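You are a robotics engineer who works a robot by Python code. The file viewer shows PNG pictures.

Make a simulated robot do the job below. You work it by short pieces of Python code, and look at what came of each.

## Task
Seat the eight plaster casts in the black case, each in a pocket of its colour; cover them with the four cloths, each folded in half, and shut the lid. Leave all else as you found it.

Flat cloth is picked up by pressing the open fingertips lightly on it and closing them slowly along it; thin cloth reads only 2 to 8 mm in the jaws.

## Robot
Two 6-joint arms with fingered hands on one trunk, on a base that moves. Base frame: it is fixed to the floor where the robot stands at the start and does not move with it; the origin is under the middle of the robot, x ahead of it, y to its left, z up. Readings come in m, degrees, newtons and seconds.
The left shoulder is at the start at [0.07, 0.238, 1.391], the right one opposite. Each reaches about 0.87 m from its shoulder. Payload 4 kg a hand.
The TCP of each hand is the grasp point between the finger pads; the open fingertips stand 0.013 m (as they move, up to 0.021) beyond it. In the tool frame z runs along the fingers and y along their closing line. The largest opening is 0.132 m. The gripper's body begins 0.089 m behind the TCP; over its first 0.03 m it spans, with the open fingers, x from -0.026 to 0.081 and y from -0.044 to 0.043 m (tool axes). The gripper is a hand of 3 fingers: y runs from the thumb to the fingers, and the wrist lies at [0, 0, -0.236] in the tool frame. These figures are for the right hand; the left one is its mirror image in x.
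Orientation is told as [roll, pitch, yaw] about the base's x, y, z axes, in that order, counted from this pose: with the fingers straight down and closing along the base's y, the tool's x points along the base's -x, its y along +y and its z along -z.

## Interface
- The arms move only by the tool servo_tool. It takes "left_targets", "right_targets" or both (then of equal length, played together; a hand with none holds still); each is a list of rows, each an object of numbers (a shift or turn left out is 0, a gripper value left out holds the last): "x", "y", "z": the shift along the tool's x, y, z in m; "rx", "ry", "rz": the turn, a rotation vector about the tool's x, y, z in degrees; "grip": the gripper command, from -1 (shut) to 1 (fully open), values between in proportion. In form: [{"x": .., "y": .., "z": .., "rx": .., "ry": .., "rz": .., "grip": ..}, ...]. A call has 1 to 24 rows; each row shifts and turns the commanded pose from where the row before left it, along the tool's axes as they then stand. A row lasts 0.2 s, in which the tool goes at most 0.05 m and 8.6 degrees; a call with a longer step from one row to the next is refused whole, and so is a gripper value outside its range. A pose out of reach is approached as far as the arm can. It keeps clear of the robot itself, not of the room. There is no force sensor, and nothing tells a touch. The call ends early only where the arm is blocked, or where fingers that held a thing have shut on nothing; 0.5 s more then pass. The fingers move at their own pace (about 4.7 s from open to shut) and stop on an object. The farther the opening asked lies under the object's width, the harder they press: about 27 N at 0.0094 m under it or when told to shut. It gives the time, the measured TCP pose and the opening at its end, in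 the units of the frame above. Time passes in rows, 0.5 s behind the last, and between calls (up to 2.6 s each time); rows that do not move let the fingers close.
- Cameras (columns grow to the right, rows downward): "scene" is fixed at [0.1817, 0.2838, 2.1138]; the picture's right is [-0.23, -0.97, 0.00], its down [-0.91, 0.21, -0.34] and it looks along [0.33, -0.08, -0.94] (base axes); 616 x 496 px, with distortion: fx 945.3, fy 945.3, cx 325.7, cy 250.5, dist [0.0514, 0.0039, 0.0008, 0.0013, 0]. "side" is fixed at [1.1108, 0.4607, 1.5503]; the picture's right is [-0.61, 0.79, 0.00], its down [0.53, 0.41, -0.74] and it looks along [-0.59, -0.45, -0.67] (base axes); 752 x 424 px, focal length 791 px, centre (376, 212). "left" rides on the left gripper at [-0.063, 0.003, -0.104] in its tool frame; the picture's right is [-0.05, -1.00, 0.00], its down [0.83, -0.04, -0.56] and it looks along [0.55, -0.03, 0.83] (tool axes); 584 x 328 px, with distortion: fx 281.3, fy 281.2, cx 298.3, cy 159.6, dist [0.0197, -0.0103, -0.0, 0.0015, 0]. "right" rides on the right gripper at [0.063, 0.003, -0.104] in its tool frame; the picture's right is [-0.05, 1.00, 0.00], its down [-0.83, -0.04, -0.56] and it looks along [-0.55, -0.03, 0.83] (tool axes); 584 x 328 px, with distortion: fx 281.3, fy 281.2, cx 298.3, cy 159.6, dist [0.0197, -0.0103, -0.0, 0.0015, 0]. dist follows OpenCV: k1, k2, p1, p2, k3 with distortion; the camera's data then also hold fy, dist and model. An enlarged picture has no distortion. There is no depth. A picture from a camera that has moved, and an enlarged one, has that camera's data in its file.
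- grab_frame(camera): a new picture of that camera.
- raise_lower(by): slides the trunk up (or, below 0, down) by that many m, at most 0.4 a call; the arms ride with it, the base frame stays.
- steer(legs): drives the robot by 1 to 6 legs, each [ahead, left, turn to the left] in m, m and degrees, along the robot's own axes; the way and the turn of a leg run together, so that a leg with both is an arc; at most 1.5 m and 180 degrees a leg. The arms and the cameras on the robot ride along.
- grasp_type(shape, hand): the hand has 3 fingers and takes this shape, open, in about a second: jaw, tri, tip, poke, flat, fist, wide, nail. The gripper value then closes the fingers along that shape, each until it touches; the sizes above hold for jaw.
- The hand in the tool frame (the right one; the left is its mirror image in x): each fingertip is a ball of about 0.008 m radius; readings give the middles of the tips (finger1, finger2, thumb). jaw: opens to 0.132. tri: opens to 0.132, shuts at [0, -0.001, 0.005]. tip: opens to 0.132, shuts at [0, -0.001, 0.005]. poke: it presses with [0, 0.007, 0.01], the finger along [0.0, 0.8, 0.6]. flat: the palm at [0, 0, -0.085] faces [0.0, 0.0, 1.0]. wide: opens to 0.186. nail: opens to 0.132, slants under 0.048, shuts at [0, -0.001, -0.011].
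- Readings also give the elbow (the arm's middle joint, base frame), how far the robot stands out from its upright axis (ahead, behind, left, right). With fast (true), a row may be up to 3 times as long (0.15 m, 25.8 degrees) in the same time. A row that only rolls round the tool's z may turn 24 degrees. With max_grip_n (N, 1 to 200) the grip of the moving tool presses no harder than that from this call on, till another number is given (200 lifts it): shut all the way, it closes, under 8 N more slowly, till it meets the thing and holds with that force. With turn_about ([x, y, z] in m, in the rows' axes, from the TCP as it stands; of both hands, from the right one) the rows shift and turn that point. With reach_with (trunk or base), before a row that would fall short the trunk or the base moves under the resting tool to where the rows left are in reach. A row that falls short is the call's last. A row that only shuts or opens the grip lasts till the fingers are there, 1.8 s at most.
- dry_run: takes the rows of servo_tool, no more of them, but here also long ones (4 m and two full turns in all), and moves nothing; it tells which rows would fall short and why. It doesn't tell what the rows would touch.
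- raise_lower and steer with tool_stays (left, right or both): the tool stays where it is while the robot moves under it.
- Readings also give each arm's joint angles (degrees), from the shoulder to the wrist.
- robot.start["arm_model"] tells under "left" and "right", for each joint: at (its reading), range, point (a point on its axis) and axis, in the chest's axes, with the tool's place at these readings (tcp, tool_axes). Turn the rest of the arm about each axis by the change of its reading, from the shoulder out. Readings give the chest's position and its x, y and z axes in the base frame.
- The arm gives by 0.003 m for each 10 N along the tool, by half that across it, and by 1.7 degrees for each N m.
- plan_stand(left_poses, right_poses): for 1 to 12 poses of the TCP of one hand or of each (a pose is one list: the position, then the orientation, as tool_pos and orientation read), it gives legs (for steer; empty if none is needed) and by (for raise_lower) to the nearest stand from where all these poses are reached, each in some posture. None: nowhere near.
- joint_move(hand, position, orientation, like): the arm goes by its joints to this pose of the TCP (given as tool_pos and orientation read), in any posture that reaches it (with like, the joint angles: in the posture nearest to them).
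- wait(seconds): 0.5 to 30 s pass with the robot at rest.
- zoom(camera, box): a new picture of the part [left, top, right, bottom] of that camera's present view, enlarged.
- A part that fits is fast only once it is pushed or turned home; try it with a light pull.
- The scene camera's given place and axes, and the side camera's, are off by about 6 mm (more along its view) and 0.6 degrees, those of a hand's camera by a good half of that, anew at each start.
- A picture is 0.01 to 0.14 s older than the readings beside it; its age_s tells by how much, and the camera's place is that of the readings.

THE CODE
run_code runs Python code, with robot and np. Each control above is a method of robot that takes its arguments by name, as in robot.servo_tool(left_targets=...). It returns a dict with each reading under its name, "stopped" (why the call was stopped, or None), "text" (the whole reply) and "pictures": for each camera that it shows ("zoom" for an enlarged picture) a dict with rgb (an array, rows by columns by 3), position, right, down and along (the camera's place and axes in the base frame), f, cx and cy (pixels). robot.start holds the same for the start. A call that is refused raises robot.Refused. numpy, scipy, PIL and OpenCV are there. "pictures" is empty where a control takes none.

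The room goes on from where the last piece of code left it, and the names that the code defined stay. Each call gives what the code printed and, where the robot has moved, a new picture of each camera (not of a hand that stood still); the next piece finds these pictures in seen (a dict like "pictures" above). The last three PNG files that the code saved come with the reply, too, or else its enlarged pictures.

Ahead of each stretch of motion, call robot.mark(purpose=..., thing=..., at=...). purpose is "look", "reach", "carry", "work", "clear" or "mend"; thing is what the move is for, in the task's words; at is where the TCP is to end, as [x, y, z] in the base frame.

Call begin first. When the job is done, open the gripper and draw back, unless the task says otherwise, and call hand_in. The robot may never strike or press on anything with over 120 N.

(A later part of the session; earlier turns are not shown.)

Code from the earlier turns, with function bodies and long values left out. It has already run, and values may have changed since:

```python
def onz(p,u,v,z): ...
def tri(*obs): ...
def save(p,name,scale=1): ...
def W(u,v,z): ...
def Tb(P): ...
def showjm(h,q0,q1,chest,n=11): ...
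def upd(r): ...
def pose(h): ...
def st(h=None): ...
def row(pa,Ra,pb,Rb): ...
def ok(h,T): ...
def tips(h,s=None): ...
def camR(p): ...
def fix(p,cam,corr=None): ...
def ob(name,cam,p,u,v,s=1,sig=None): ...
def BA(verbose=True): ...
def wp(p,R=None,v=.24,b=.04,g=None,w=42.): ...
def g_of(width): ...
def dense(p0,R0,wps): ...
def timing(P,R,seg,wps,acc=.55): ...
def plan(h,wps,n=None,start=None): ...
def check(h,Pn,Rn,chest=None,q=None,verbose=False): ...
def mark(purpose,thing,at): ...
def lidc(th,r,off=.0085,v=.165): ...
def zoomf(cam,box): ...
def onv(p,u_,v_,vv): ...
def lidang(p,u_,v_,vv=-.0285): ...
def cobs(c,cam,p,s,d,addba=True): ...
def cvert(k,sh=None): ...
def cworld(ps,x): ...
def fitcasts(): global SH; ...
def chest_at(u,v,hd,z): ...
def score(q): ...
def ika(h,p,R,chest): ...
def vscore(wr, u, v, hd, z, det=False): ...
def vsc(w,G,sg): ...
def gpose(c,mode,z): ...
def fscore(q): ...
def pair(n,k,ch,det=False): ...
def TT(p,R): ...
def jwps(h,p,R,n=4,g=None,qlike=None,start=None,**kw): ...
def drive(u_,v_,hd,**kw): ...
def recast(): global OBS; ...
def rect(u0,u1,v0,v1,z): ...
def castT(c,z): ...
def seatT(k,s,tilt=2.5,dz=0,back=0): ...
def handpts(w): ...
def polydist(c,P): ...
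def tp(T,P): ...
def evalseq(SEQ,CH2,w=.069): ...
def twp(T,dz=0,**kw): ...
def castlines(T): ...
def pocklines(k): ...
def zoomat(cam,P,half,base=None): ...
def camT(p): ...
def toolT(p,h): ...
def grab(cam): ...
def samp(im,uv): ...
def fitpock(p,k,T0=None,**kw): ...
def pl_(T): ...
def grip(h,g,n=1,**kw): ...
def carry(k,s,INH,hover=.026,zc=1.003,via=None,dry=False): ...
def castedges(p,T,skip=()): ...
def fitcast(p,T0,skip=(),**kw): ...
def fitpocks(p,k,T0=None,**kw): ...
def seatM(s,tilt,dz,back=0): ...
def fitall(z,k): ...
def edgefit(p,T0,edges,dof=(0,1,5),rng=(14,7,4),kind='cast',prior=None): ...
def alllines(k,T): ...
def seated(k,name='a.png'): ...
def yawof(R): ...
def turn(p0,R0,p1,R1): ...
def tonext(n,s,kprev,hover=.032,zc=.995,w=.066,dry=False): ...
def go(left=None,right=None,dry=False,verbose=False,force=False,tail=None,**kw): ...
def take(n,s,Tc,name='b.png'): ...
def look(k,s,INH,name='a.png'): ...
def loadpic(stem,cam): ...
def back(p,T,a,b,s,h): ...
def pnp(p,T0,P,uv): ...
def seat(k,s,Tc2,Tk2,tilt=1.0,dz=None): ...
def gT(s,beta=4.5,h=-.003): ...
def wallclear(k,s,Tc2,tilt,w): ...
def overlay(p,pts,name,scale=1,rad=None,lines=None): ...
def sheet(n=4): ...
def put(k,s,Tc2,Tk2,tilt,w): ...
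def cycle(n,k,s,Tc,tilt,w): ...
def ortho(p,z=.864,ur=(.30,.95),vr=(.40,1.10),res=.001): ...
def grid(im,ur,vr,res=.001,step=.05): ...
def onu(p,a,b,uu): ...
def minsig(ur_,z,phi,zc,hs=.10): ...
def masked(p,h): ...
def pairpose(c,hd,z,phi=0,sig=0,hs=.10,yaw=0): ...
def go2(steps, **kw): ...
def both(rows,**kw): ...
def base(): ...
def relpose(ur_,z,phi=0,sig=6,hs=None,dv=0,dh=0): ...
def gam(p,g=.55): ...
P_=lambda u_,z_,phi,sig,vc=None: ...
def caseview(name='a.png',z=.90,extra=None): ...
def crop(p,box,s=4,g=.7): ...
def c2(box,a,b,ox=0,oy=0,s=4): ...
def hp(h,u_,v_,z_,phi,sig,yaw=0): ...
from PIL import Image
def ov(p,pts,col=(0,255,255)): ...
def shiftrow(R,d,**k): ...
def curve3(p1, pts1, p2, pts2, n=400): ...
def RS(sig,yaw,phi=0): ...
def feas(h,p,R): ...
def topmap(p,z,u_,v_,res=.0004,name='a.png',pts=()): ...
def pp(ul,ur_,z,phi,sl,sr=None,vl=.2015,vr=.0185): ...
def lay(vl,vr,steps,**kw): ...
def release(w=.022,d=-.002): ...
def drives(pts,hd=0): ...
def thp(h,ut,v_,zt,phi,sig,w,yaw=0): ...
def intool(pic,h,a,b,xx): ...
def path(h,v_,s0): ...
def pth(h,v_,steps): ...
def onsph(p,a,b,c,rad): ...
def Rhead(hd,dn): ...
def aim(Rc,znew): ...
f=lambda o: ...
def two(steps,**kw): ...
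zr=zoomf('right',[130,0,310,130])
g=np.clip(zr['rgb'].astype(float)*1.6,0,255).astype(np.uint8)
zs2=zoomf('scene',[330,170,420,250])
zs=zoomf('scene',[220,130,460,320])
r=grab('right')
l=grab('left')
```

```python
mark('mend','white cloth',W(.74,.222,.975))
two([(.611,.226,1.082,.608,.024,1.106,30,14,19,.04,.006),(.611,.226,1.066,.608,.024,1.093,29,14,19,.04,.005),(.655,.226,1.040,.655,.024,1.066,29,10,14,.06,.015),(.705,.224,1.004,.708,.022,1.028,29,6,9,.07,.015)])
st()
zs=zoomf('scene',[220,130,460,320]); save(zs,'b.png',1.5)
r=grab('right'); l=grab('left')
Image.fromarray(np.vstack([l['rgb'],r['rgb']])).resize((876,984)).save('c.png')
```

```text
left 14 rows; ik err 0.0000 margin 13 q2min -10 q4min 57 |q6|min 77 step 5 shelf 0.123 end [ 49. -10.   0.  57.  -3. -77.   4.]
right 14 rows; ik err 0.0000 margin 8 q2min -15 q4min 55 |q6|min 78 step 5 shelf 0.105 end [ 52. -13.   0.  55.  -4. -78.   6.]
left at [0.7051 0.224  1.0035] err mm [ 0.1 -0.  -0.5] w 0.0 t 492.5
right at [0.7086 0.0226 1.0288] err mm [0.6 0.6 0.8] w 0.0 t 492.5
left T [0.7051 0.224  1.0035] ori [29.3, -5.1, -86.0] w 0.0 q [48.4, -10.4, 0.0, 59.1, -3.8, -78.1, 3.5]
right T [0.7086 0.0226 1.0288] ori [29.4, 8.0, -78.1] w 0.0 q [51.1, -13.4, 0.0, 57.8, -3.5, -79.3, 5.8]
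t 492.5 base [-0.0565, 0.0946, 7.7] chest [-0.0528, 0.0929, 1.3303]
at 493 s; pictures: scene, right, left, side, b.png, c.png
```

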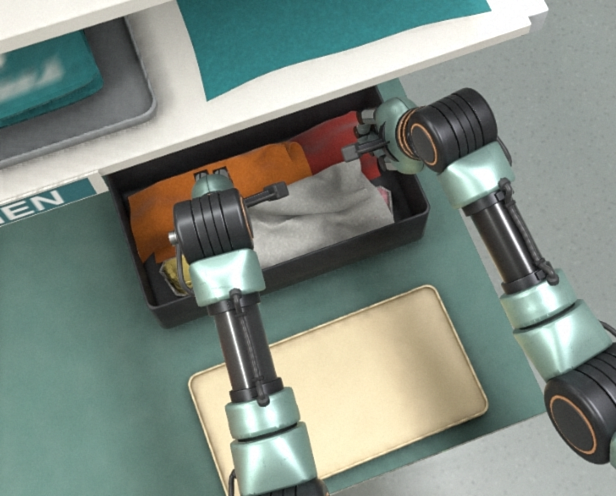

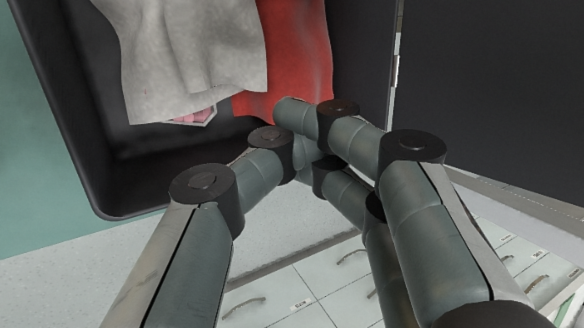

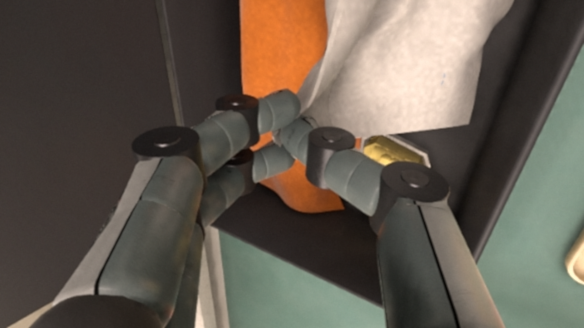

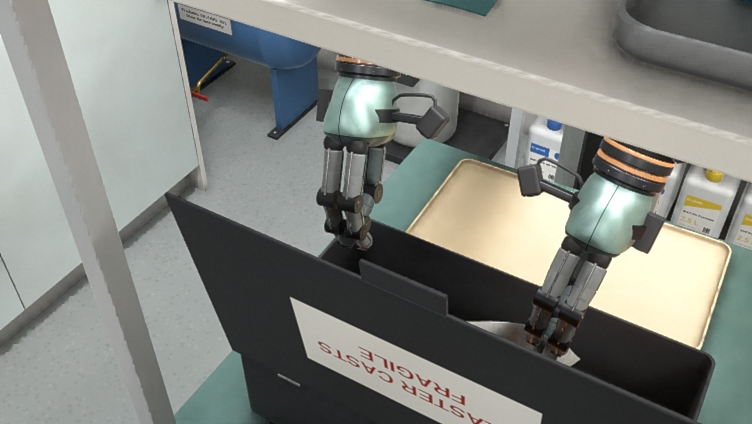

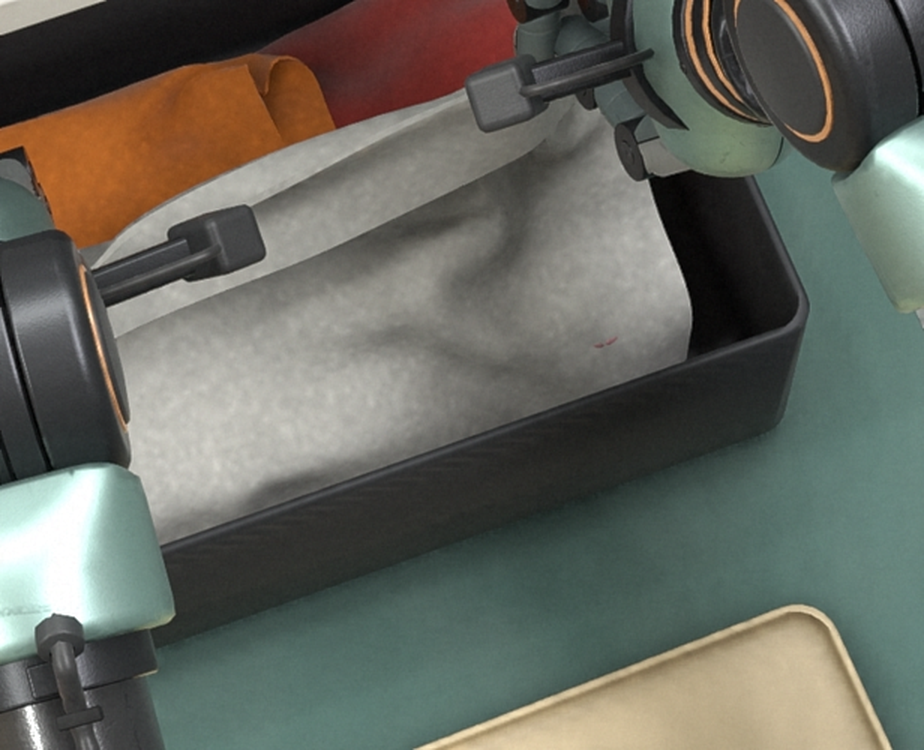

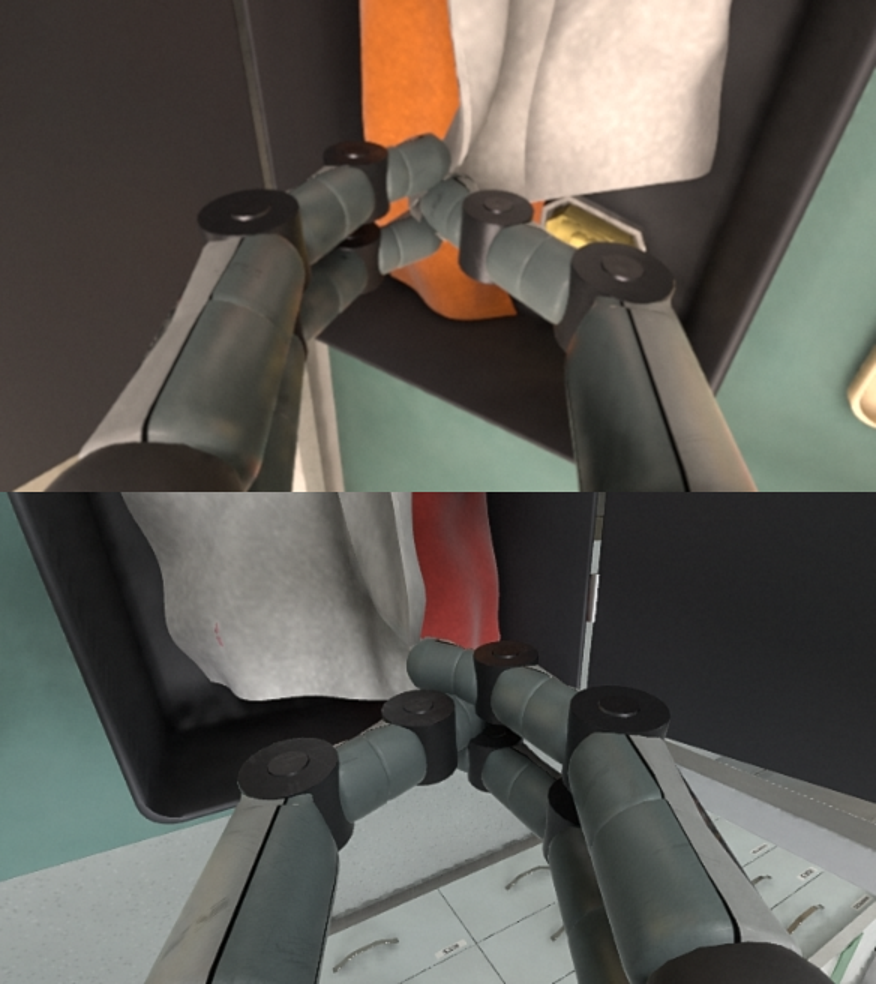

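```python
zs=zoomf('scene',[240,130,440,290]); save(zs,'a.png',1.7)
r=grab('right'); l=grab('left')
zr=zoomf('right',[90,0,340,150]); save(zr,'b.png',2)
save(l,'c.png',2)
st()
```

```text
left T [0.7051 0.224  1.0035] ori [29.3, -5.1, -86.0] w 0.0 q [48.4, -10.4, 0.0, 59.1, -3.8, -78.1, 3.5]
right T [0.7086 0.0226 1.0288] ori [29.4, 8.0, -78.1] w 0.0 q [51.1, -13.4, 0.0, 57.8, -3.5, -79.3, 5.8]
t 492.5 base [-0.0565, 0.0946, 7.7] chest [-0.0528, 0.0929, 1.3303]
at 495 s; pictures: a.png, b.png, c.png
```

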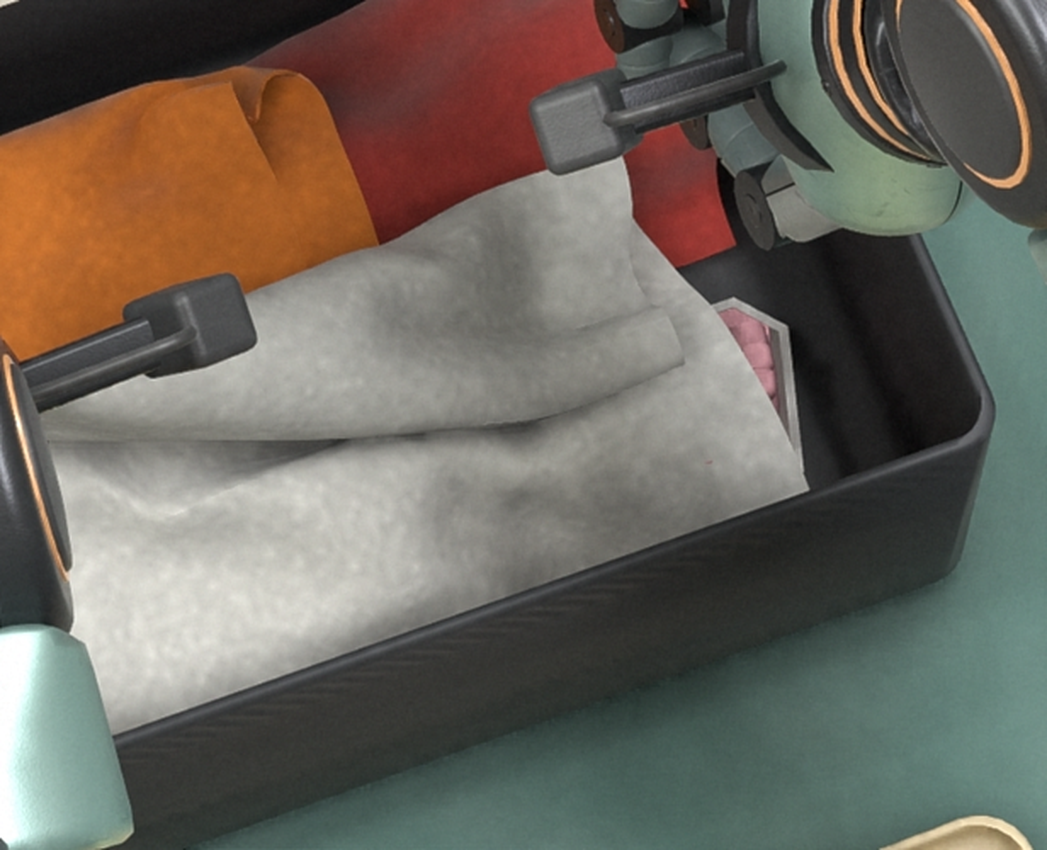

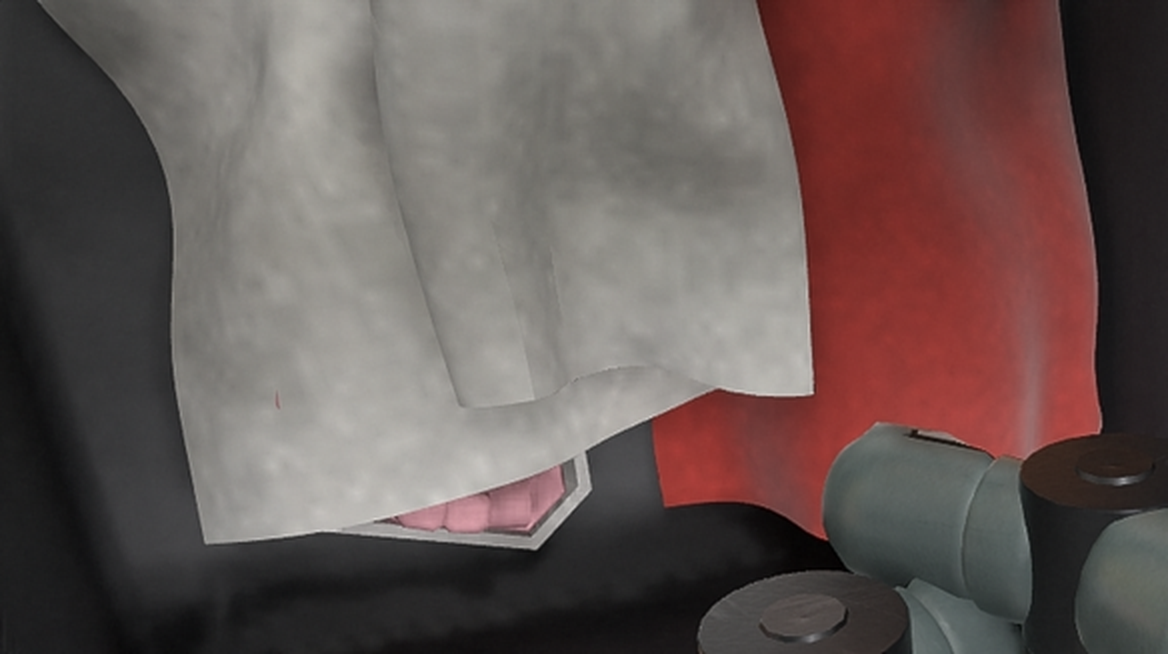

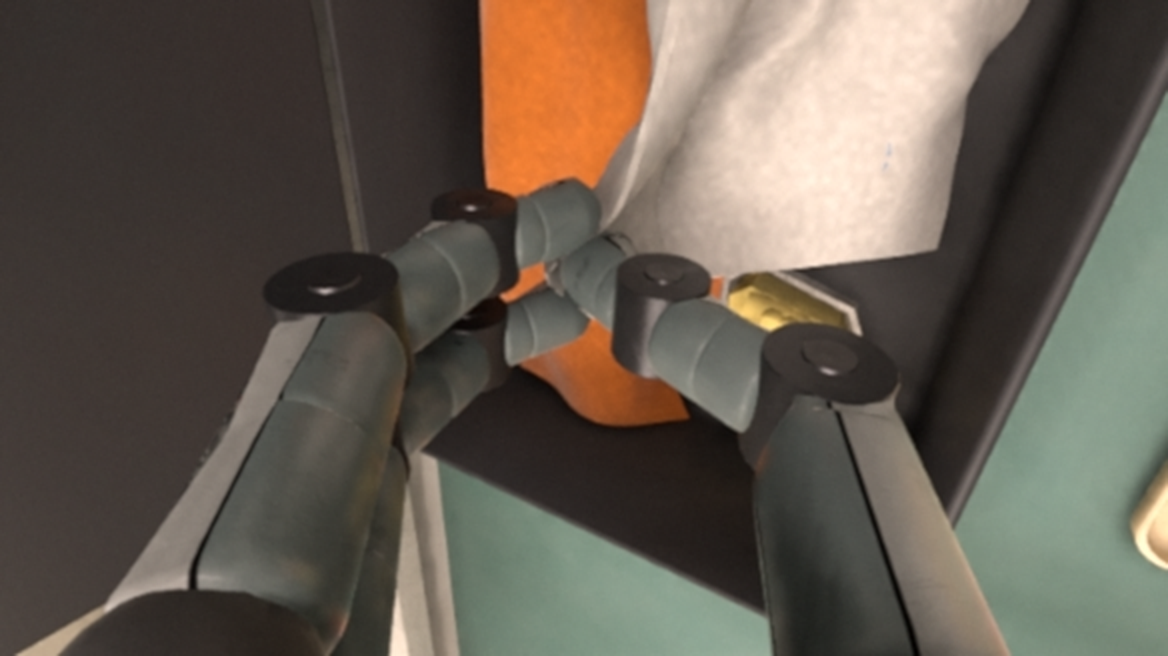

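```python
A=np.array([(682,364),(620,393),(540,420),(440,432),(350,438),(200,441),(60,438)])/1.7
B=np.array([(460,405),(430,300),(400,200),(380,100),(372,5)])/2
print(curve3(zr,B,zs,A))
print('crease',curve3(zr,np.array([(814,393),(805,250),(790,130),(757,5)])/2,zs,np.array([(625,158),(545,172),(470,198),(380,245),(245,292),(130,370)])/1.7))
print('BR',f(tri((zr,205/2,543/2),(zs,808/1.7,490/1.7))))
for zz in (.89,.905): print([np.round(Tb(onz(l,a/2,b/2,zz)),3).tolist() for a,b in [(937,248),(965,100),(1025,5),(720,275)]])
zl=zoomf('left',[270,0,450,140]); save(zl,'a.png',2)
zsd=zoomf('side',[400,270,620,400]); save(zsd,'b.png',1.5)
```

```text
[[0.6775 0.0303 0.9163 0.0017]
 [0.6763 0.0451 0.916  0.    ]
 [0.6748 0.0598 0.9189 0.    ]
 [0.675  0.0733 0.9193 0.    ]
 [0.6761 0.0849 0.9234 0.0001]]
crease [[0.7439 0.0208 0.904  0.001 ]
 [0.7217 0.0511 0.9617 0.    ]
 [0.7118 0.0663 0.9851 0.    ]
 [0.6932 0.0752 1.0272 0.    ]]
BR (array([0.636, 0.012, 0.908]), [0.001, 0.001])
[[0.635, 0.236, 0.89], [0.641, 0.19, 0.89], [0.634, 0.165, 0.89], [0.706, 0.264, 0.89]]
[[0.636, 0.232, 0.905], [0.642, 0.189, 0.905], [0.635, 0.165, 0.905], [0.703, 0.257, 0.905]]
at 495 s; pictures: a.png, b.png
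```

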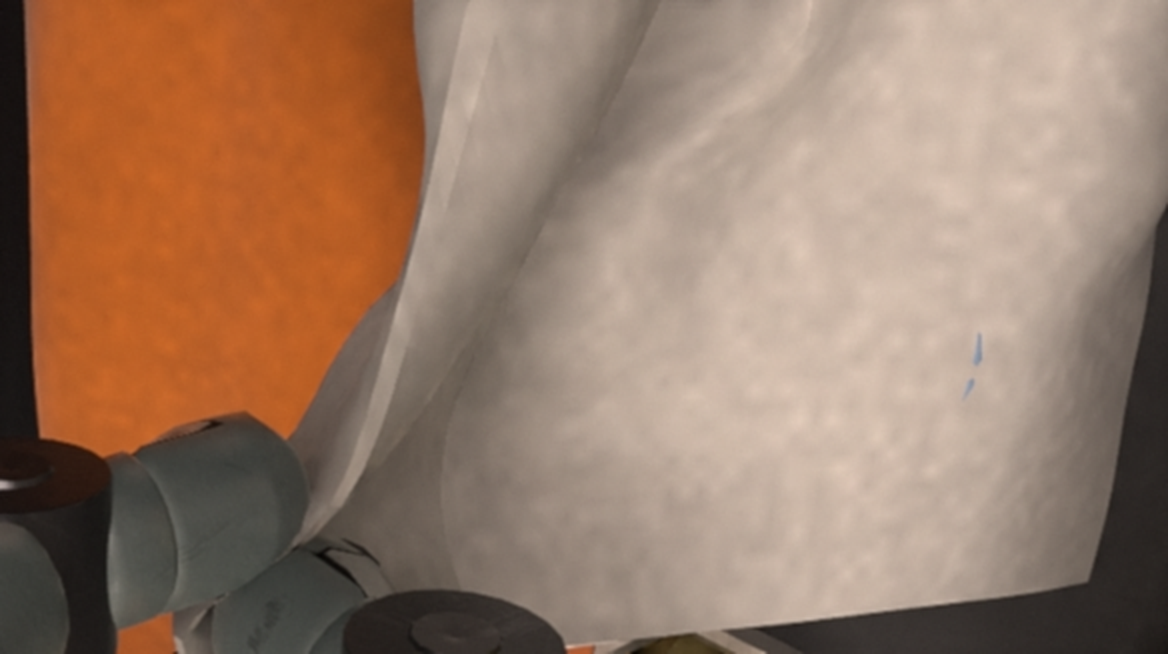

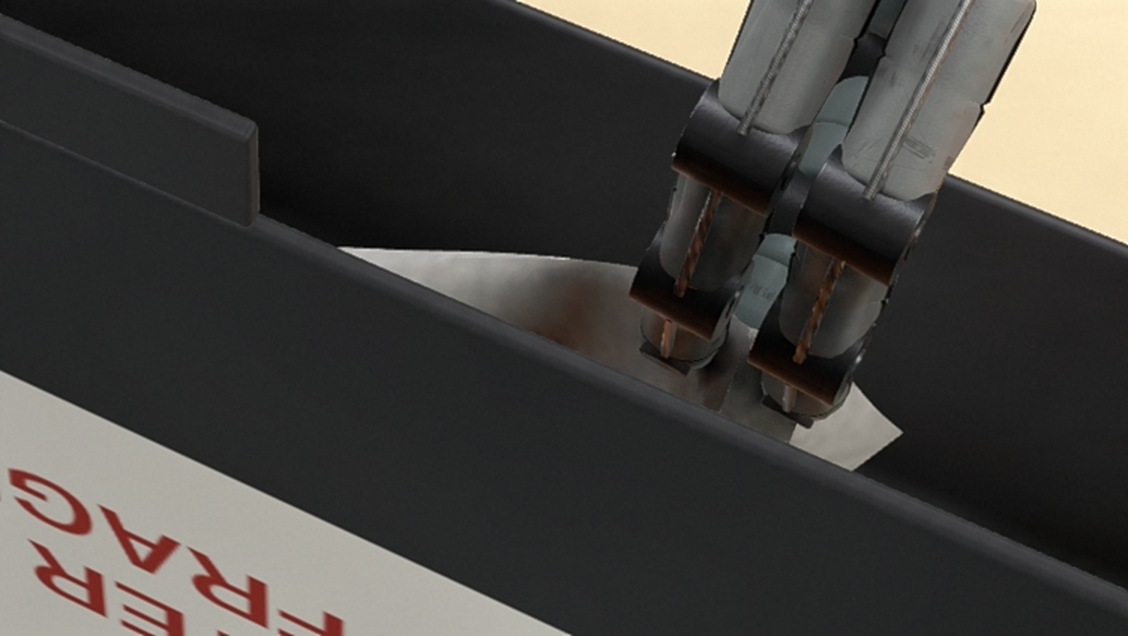

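```python
mark('mend','white cloth',W(.69,.09,.975))
go(left=[wp(*hp('left',.693,.222,1.032,24,10),v=.04,w=15)],right=[wp(*hp('right',.692,.062,.992,25,24),v=.07,w=25,g=g_of(.04))])
res=robot.steer(legs=[[.065,0,0]],tool_stays='both'); upd(res); print(res['stopped']); st(); print(base())
```

```text
left 5 rows; ik err 0.0000 margin 13 q2min -10 q4min 58 |q6|min 79 step 2 shelf 0.110 end [ 53.  -8.   0.  58.   3. -86.   4.]
right 5 rows; ik err 0.0000 margin 10 q2min -13 q4min 51 |q6|min 75 step 4 shelf 0.129 end [ 51. -11.   0.  51.  14. -75.   1.]
left at [0.6932 0.2226 1.0326] err mm [0.2 0.6 0.6] w 0.0 t 496.9
right at [0.692  0.0615 0.9923] err mm [-0.  -0.5  0.3] w 0.0425 t 496.9
None
left T [0.6935 0.2216 1.0323] ori [24.1, -9.0, -86.8] w 0.0 q [39.6, -11.5, 0.0, 81.8, -1.1, -97.3, 2.6]
right T [0.6929 0.062  0.9914] ori [27.3, 21.6, -72.0] w 0.04 q [35.4, -13.8, 0.0, 77.0, 10.2, -86.1, 2.1]
t 499.4 base [0.0111, 0.1014, 7.6] chest [0.0115, 0.1012, 1.3303]
(np.float64(0.02372126306801116), np.float64(0.09920923182072429), 0.39999999999999947)
at 499 s; pictures: scene, right, left, side
```

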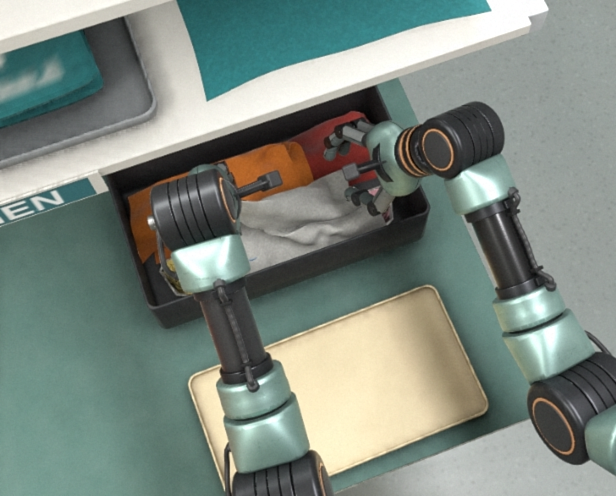

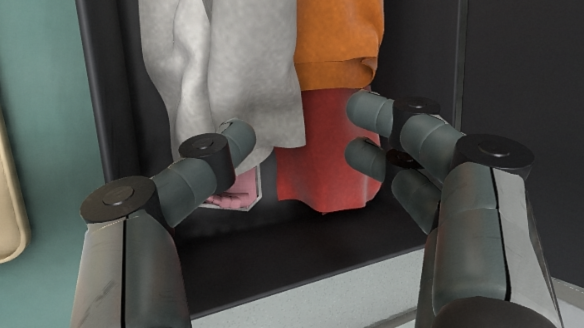

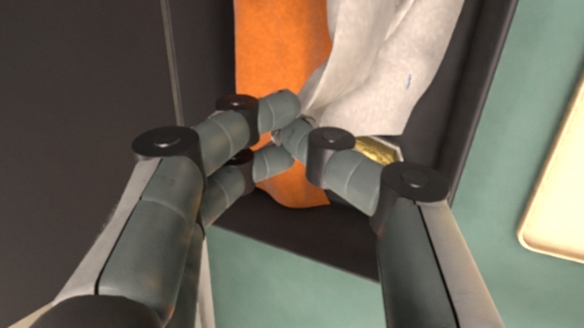

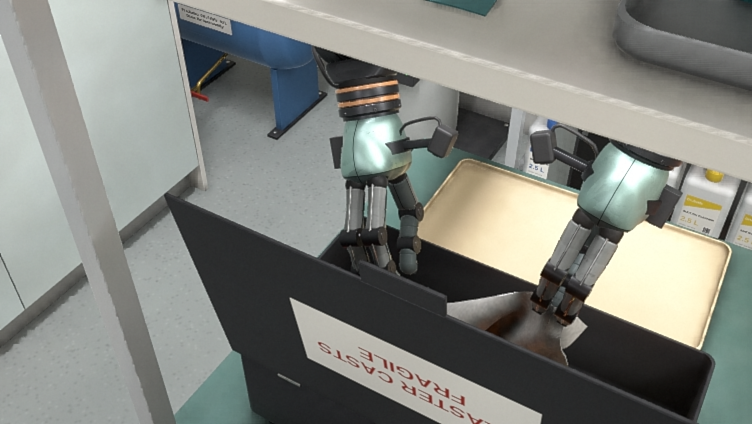

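```python
zs=zoomf('scene',[240,130,440,290]); save(zs,'a.png',1.7)
zr=zoomf('right',[110,0,350,220]); save(zr,'b.png',2)
zl=zoomf('left',[270,0,490,150]); save(zl,'c.png',2)
```

```text
at 499 s; pictures: a.png, b.png, c.png
```

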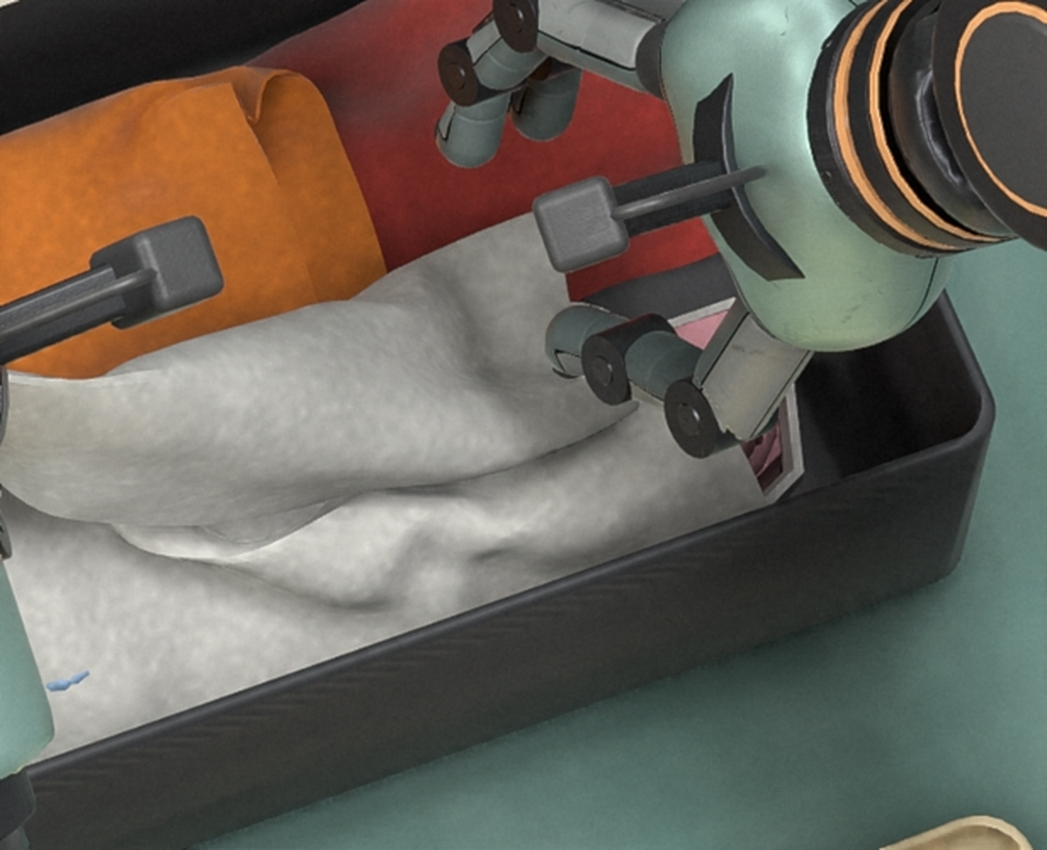

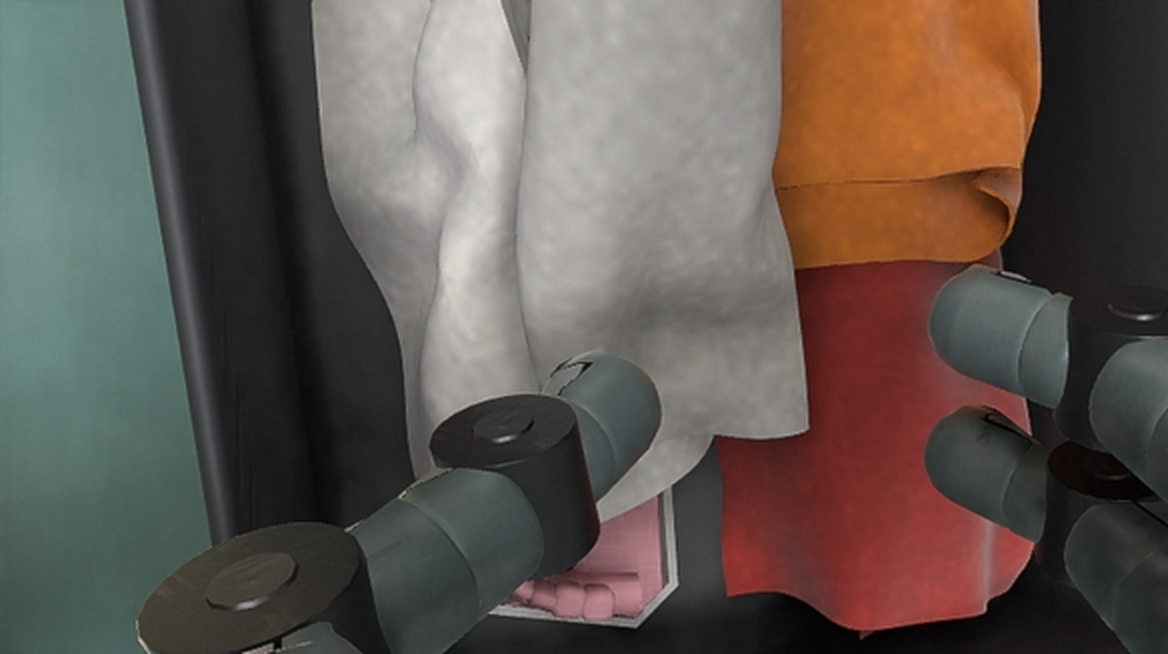

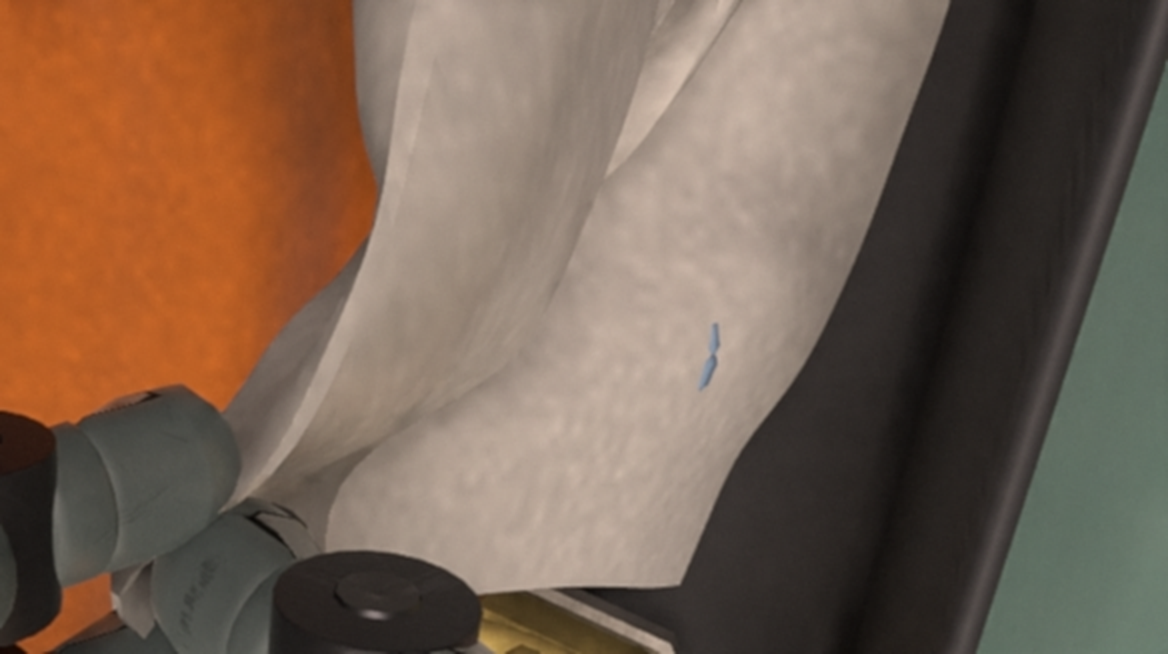

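```python
mark('mend','white cloth',W(.78,.212,.945))
go(left=[wp(*hp('left',.735,.215,1.0,25,7),v=.08,b=.02),wp(*hp('left',.772,.21,.968,26,5),v=.08,b=.015),wp(*hp('left',.782,.21,.943,27,5),v=.06)])
zs=zoomf('scene',[240,130,440,290]); save(zs,'a.png',1.7)
zr=zoomf('right',[110,0,350,220]); save(zr,'b.png',2)
```

```text
left 9 rows; ik err 0.0000 margin 12 q2min -11 q4min 37 |q6|min 65 step 7 shelf 0.118 end [ 54. -11.   0.  37.  -5. -65.   7.]
left at [0.7824 0.2099 0.9432] err mm [ 0.4 -0.1  0.2] w 0.0 t 501.7
at 502 s; pictures: scene, left, side, a.png, b.png
```

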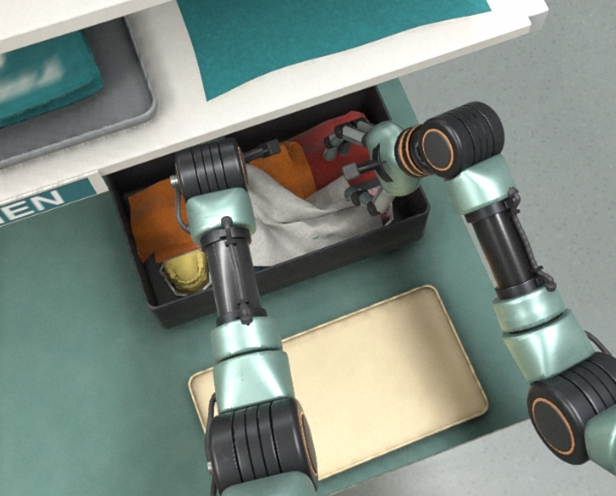

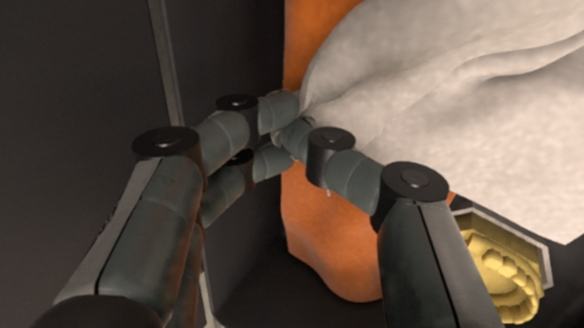

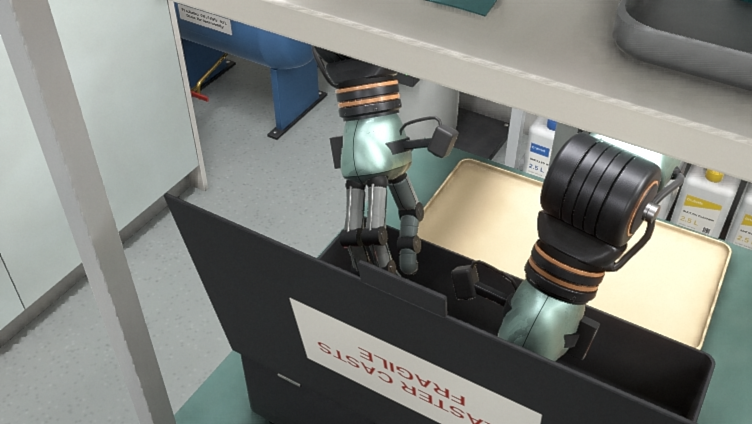

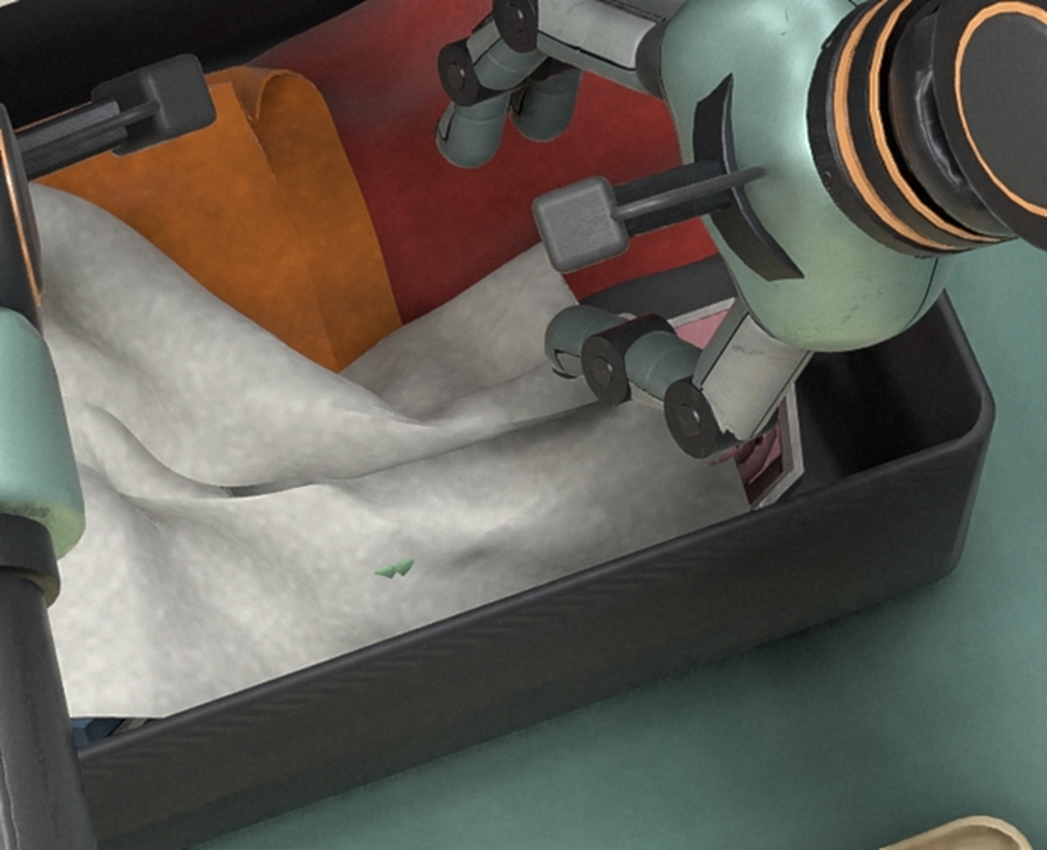

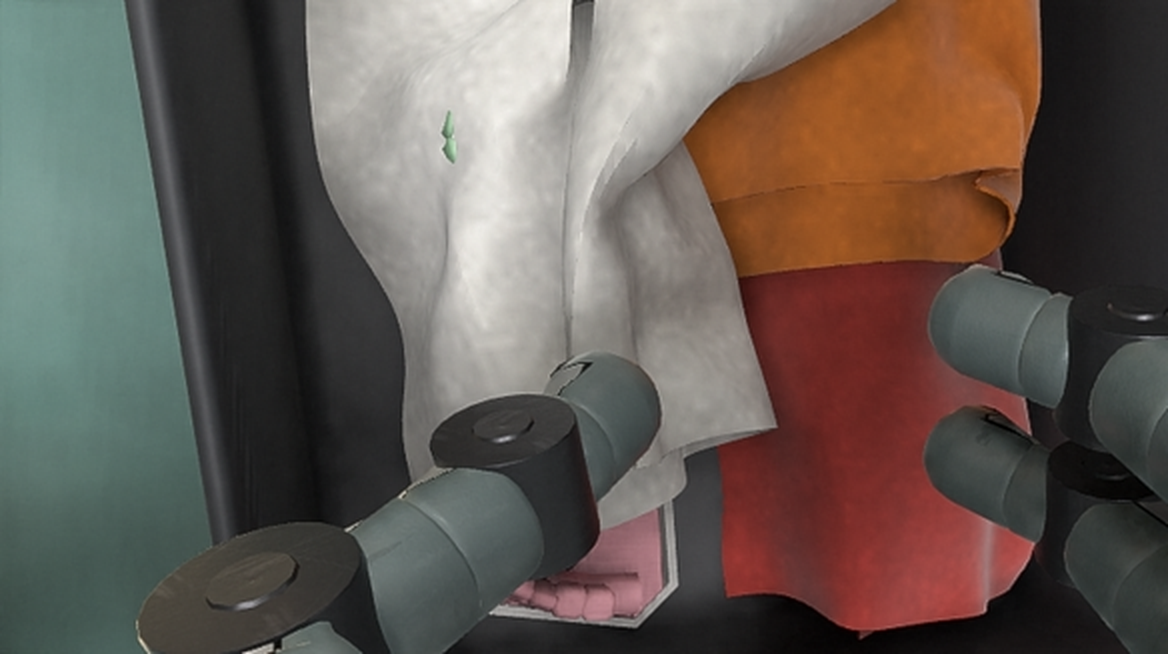

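```python
pr,Rr=thp('right',.666,.052,.935,8,3,.04)
mark('mend','white cloth',pr)
go(left=[wp(*hp('left',.782,.238,.945,27,5),v=.05)],right=[wp(pr,Rr,v=.07,w=28)])
r=grab('right'); save(r,'a.png',2)
zs=zoomf('scene',[330,170,420,250]); save(zs,'b.png',1.5)
st()
```

```text
left 6 rows; ik err 0.0000 margin 13 q2min -10 q4min 37 |q6|min 65 step 1 shelf 0.200 end [ 53.  -8.   0.  40.  -2. -66.   4.]
right 6 rows; ik err 0.0000 margin 5 q2min -18 q4min 41 |q6|min 86 step 9 shelf 0.166 end [ 54. -18.   0.  41.  -9. -87.  14.]
left at [0.7818 0.2383 0.9448] err mm [-0.2  0.3 -0.2] w 0.0 t 503.4
right at [0.6945 0.0519 0.9435] err mm [0.3 0.1 0.3] w 0.04 t 503.4
left T [0.7818 0.2383 0.9448] ori [27.1, -4.3, -85.1] w 0.0 q [51.8, -8.4, 0.0, 43.3, -2.7, -67.8, 4.1]
right T [0.6945 0.0519 0.9435] ori [7.8, 3.0, -82.2] w 0.04 q [52.6, -17.7, 0.0, 43.4, -9.6, -88.8, 12.9]
t 503.4 base [0.0111, 0.1014, 7.6] chest [0.0117, 0.1015, 1.3303]
at 503 s; pictures: scene, right, left, side, a.png, b.png
```

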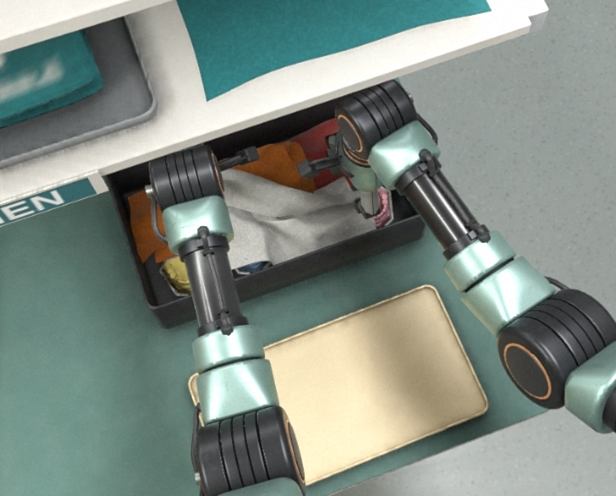

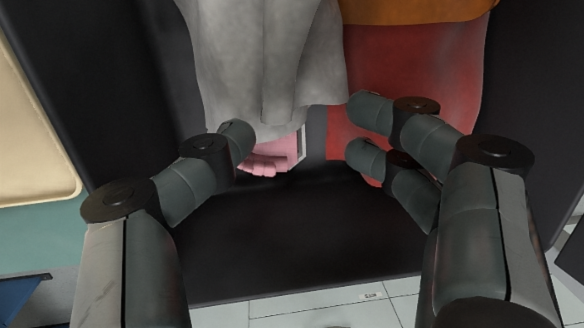

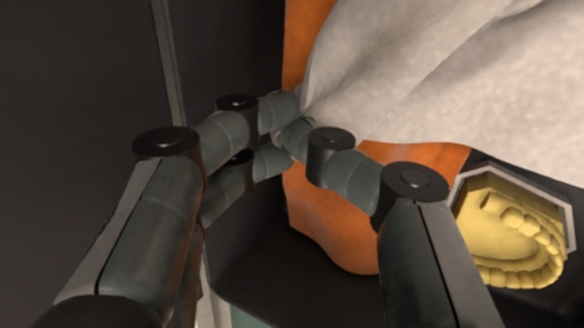

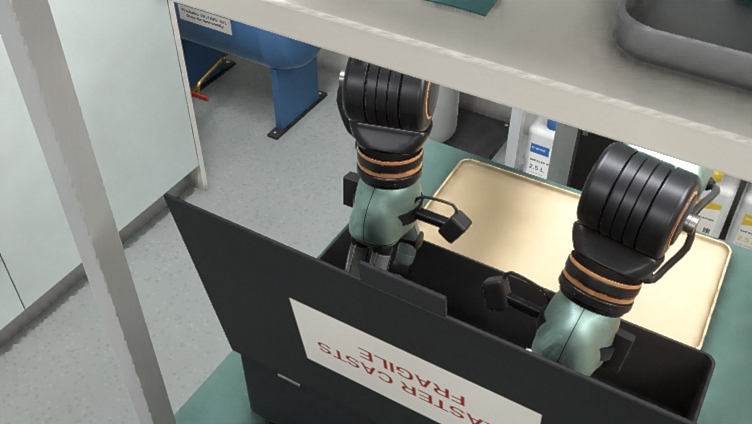

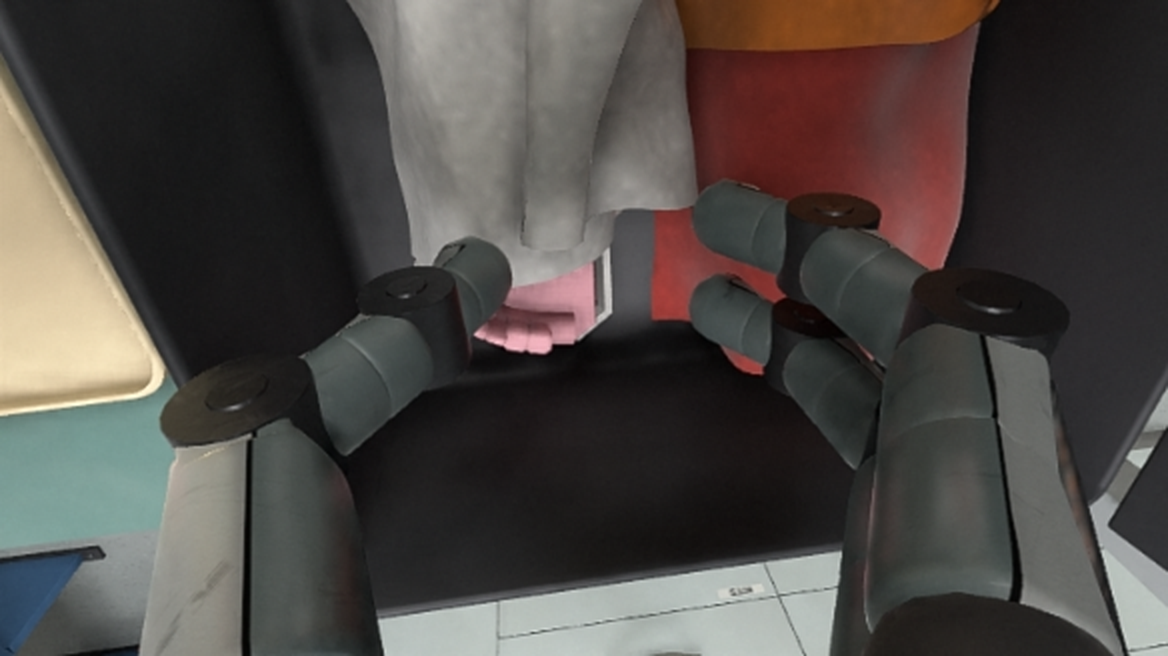

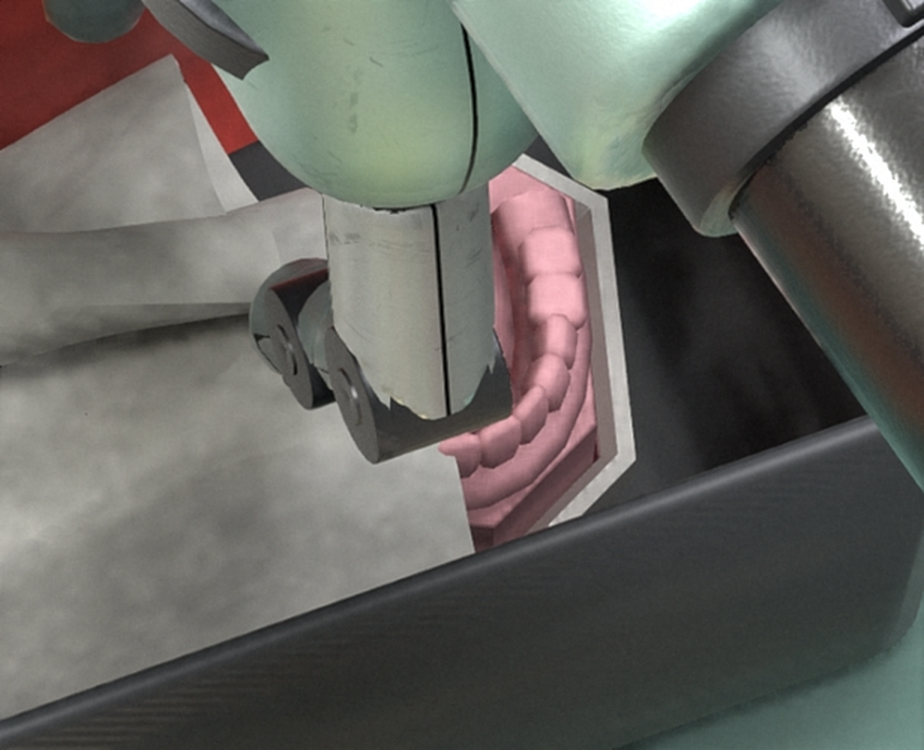

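```python
print([np.round(Tb(onz(r,a/2,b/2,.903)),3).tolist() for a,b in [(512,287),(570,272),(410,250),(525,247),(582,243)]],[np.round(Tb(onz(zs,a/1.5,b/1.5,.903)),3).tolist() for a,b in [(460,470),(475,552)]])
a=thp('right',.664,.049,.9088,7,2,.04); b=thp('right',.656,.029,.9088,3,1,.04)
mark('mend','white cloth',b[0])
go(right=[wp(*a,v=.05,b=0),wp(*b,v=.035,w=12)])
go(left=[wp(*hp('left',.778,.295,.958,26,0),v=.07)])
r=grab('right'); save(r,'a.png',2)
zs=zoomf('scene',[200,130,440,310]); save(zs,'b.png',1.7)
st(); print([np.round(Tb(t),4) for t in tips('right')])
```

```text
[[0.672, 0.031, 0.903], [0.689, 0.034, 0.903], [0.645, 0.045, 0.903], [0.677, 0.043, 0.903], [0.694, 0.043, 0.903]] [[0.65, 0.036, 0.903], [0.637, 0.038, 0.903]]
right 6 rows; ik err 0.0000 margin 6 q2min -17 q4min 30 |q6|min 83 step 2 shelf 0.187 end [ 57. -15.   0.  30.  -8. -85.  14.]
right at [0.6855 0.0298 0.9158] err mm [0.8 0.9 1.3] w 0.0403 t 504.8
left 5 rows; ik err 0.0000 margin 16 q2min -7 q4min 42 |q6|min 68 step 1 shelf 0.185 end [ 52.  -5.   0.  46.  -4. -72.   3.]
left at [0.7778 0.2942 0.957 ] err mm [-0.2 -0.8 -1. ] w 0.0 t 506.3
left T [0.7778 0.2942 0.957 ] ori [25.9, -0.4, -82.7] w 0.0 q [51.0, -4.8, 0.0, 47.8, -4.0, -72.8, 3.1]
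right T [0.6855 0.0306 0.9158] ori [3.2, 1.0, -83.0] w 0.0396 q [55.6, -15.5, 0.0, 33.9, -8.4, -87.0, 13.4]
t 506.3 base [0.0111, 0.1014, 7.6] chest [0.0111, 0.1017, 1.3303]
[array([0.7143, 0.043 , 0.9129]), array([0.7144, 0.0184, 0.9117]), array([0.6581, 0.0307, 0.9105])]
at 507 s; pictures: scene, right, left, side, a.png, b.png
```

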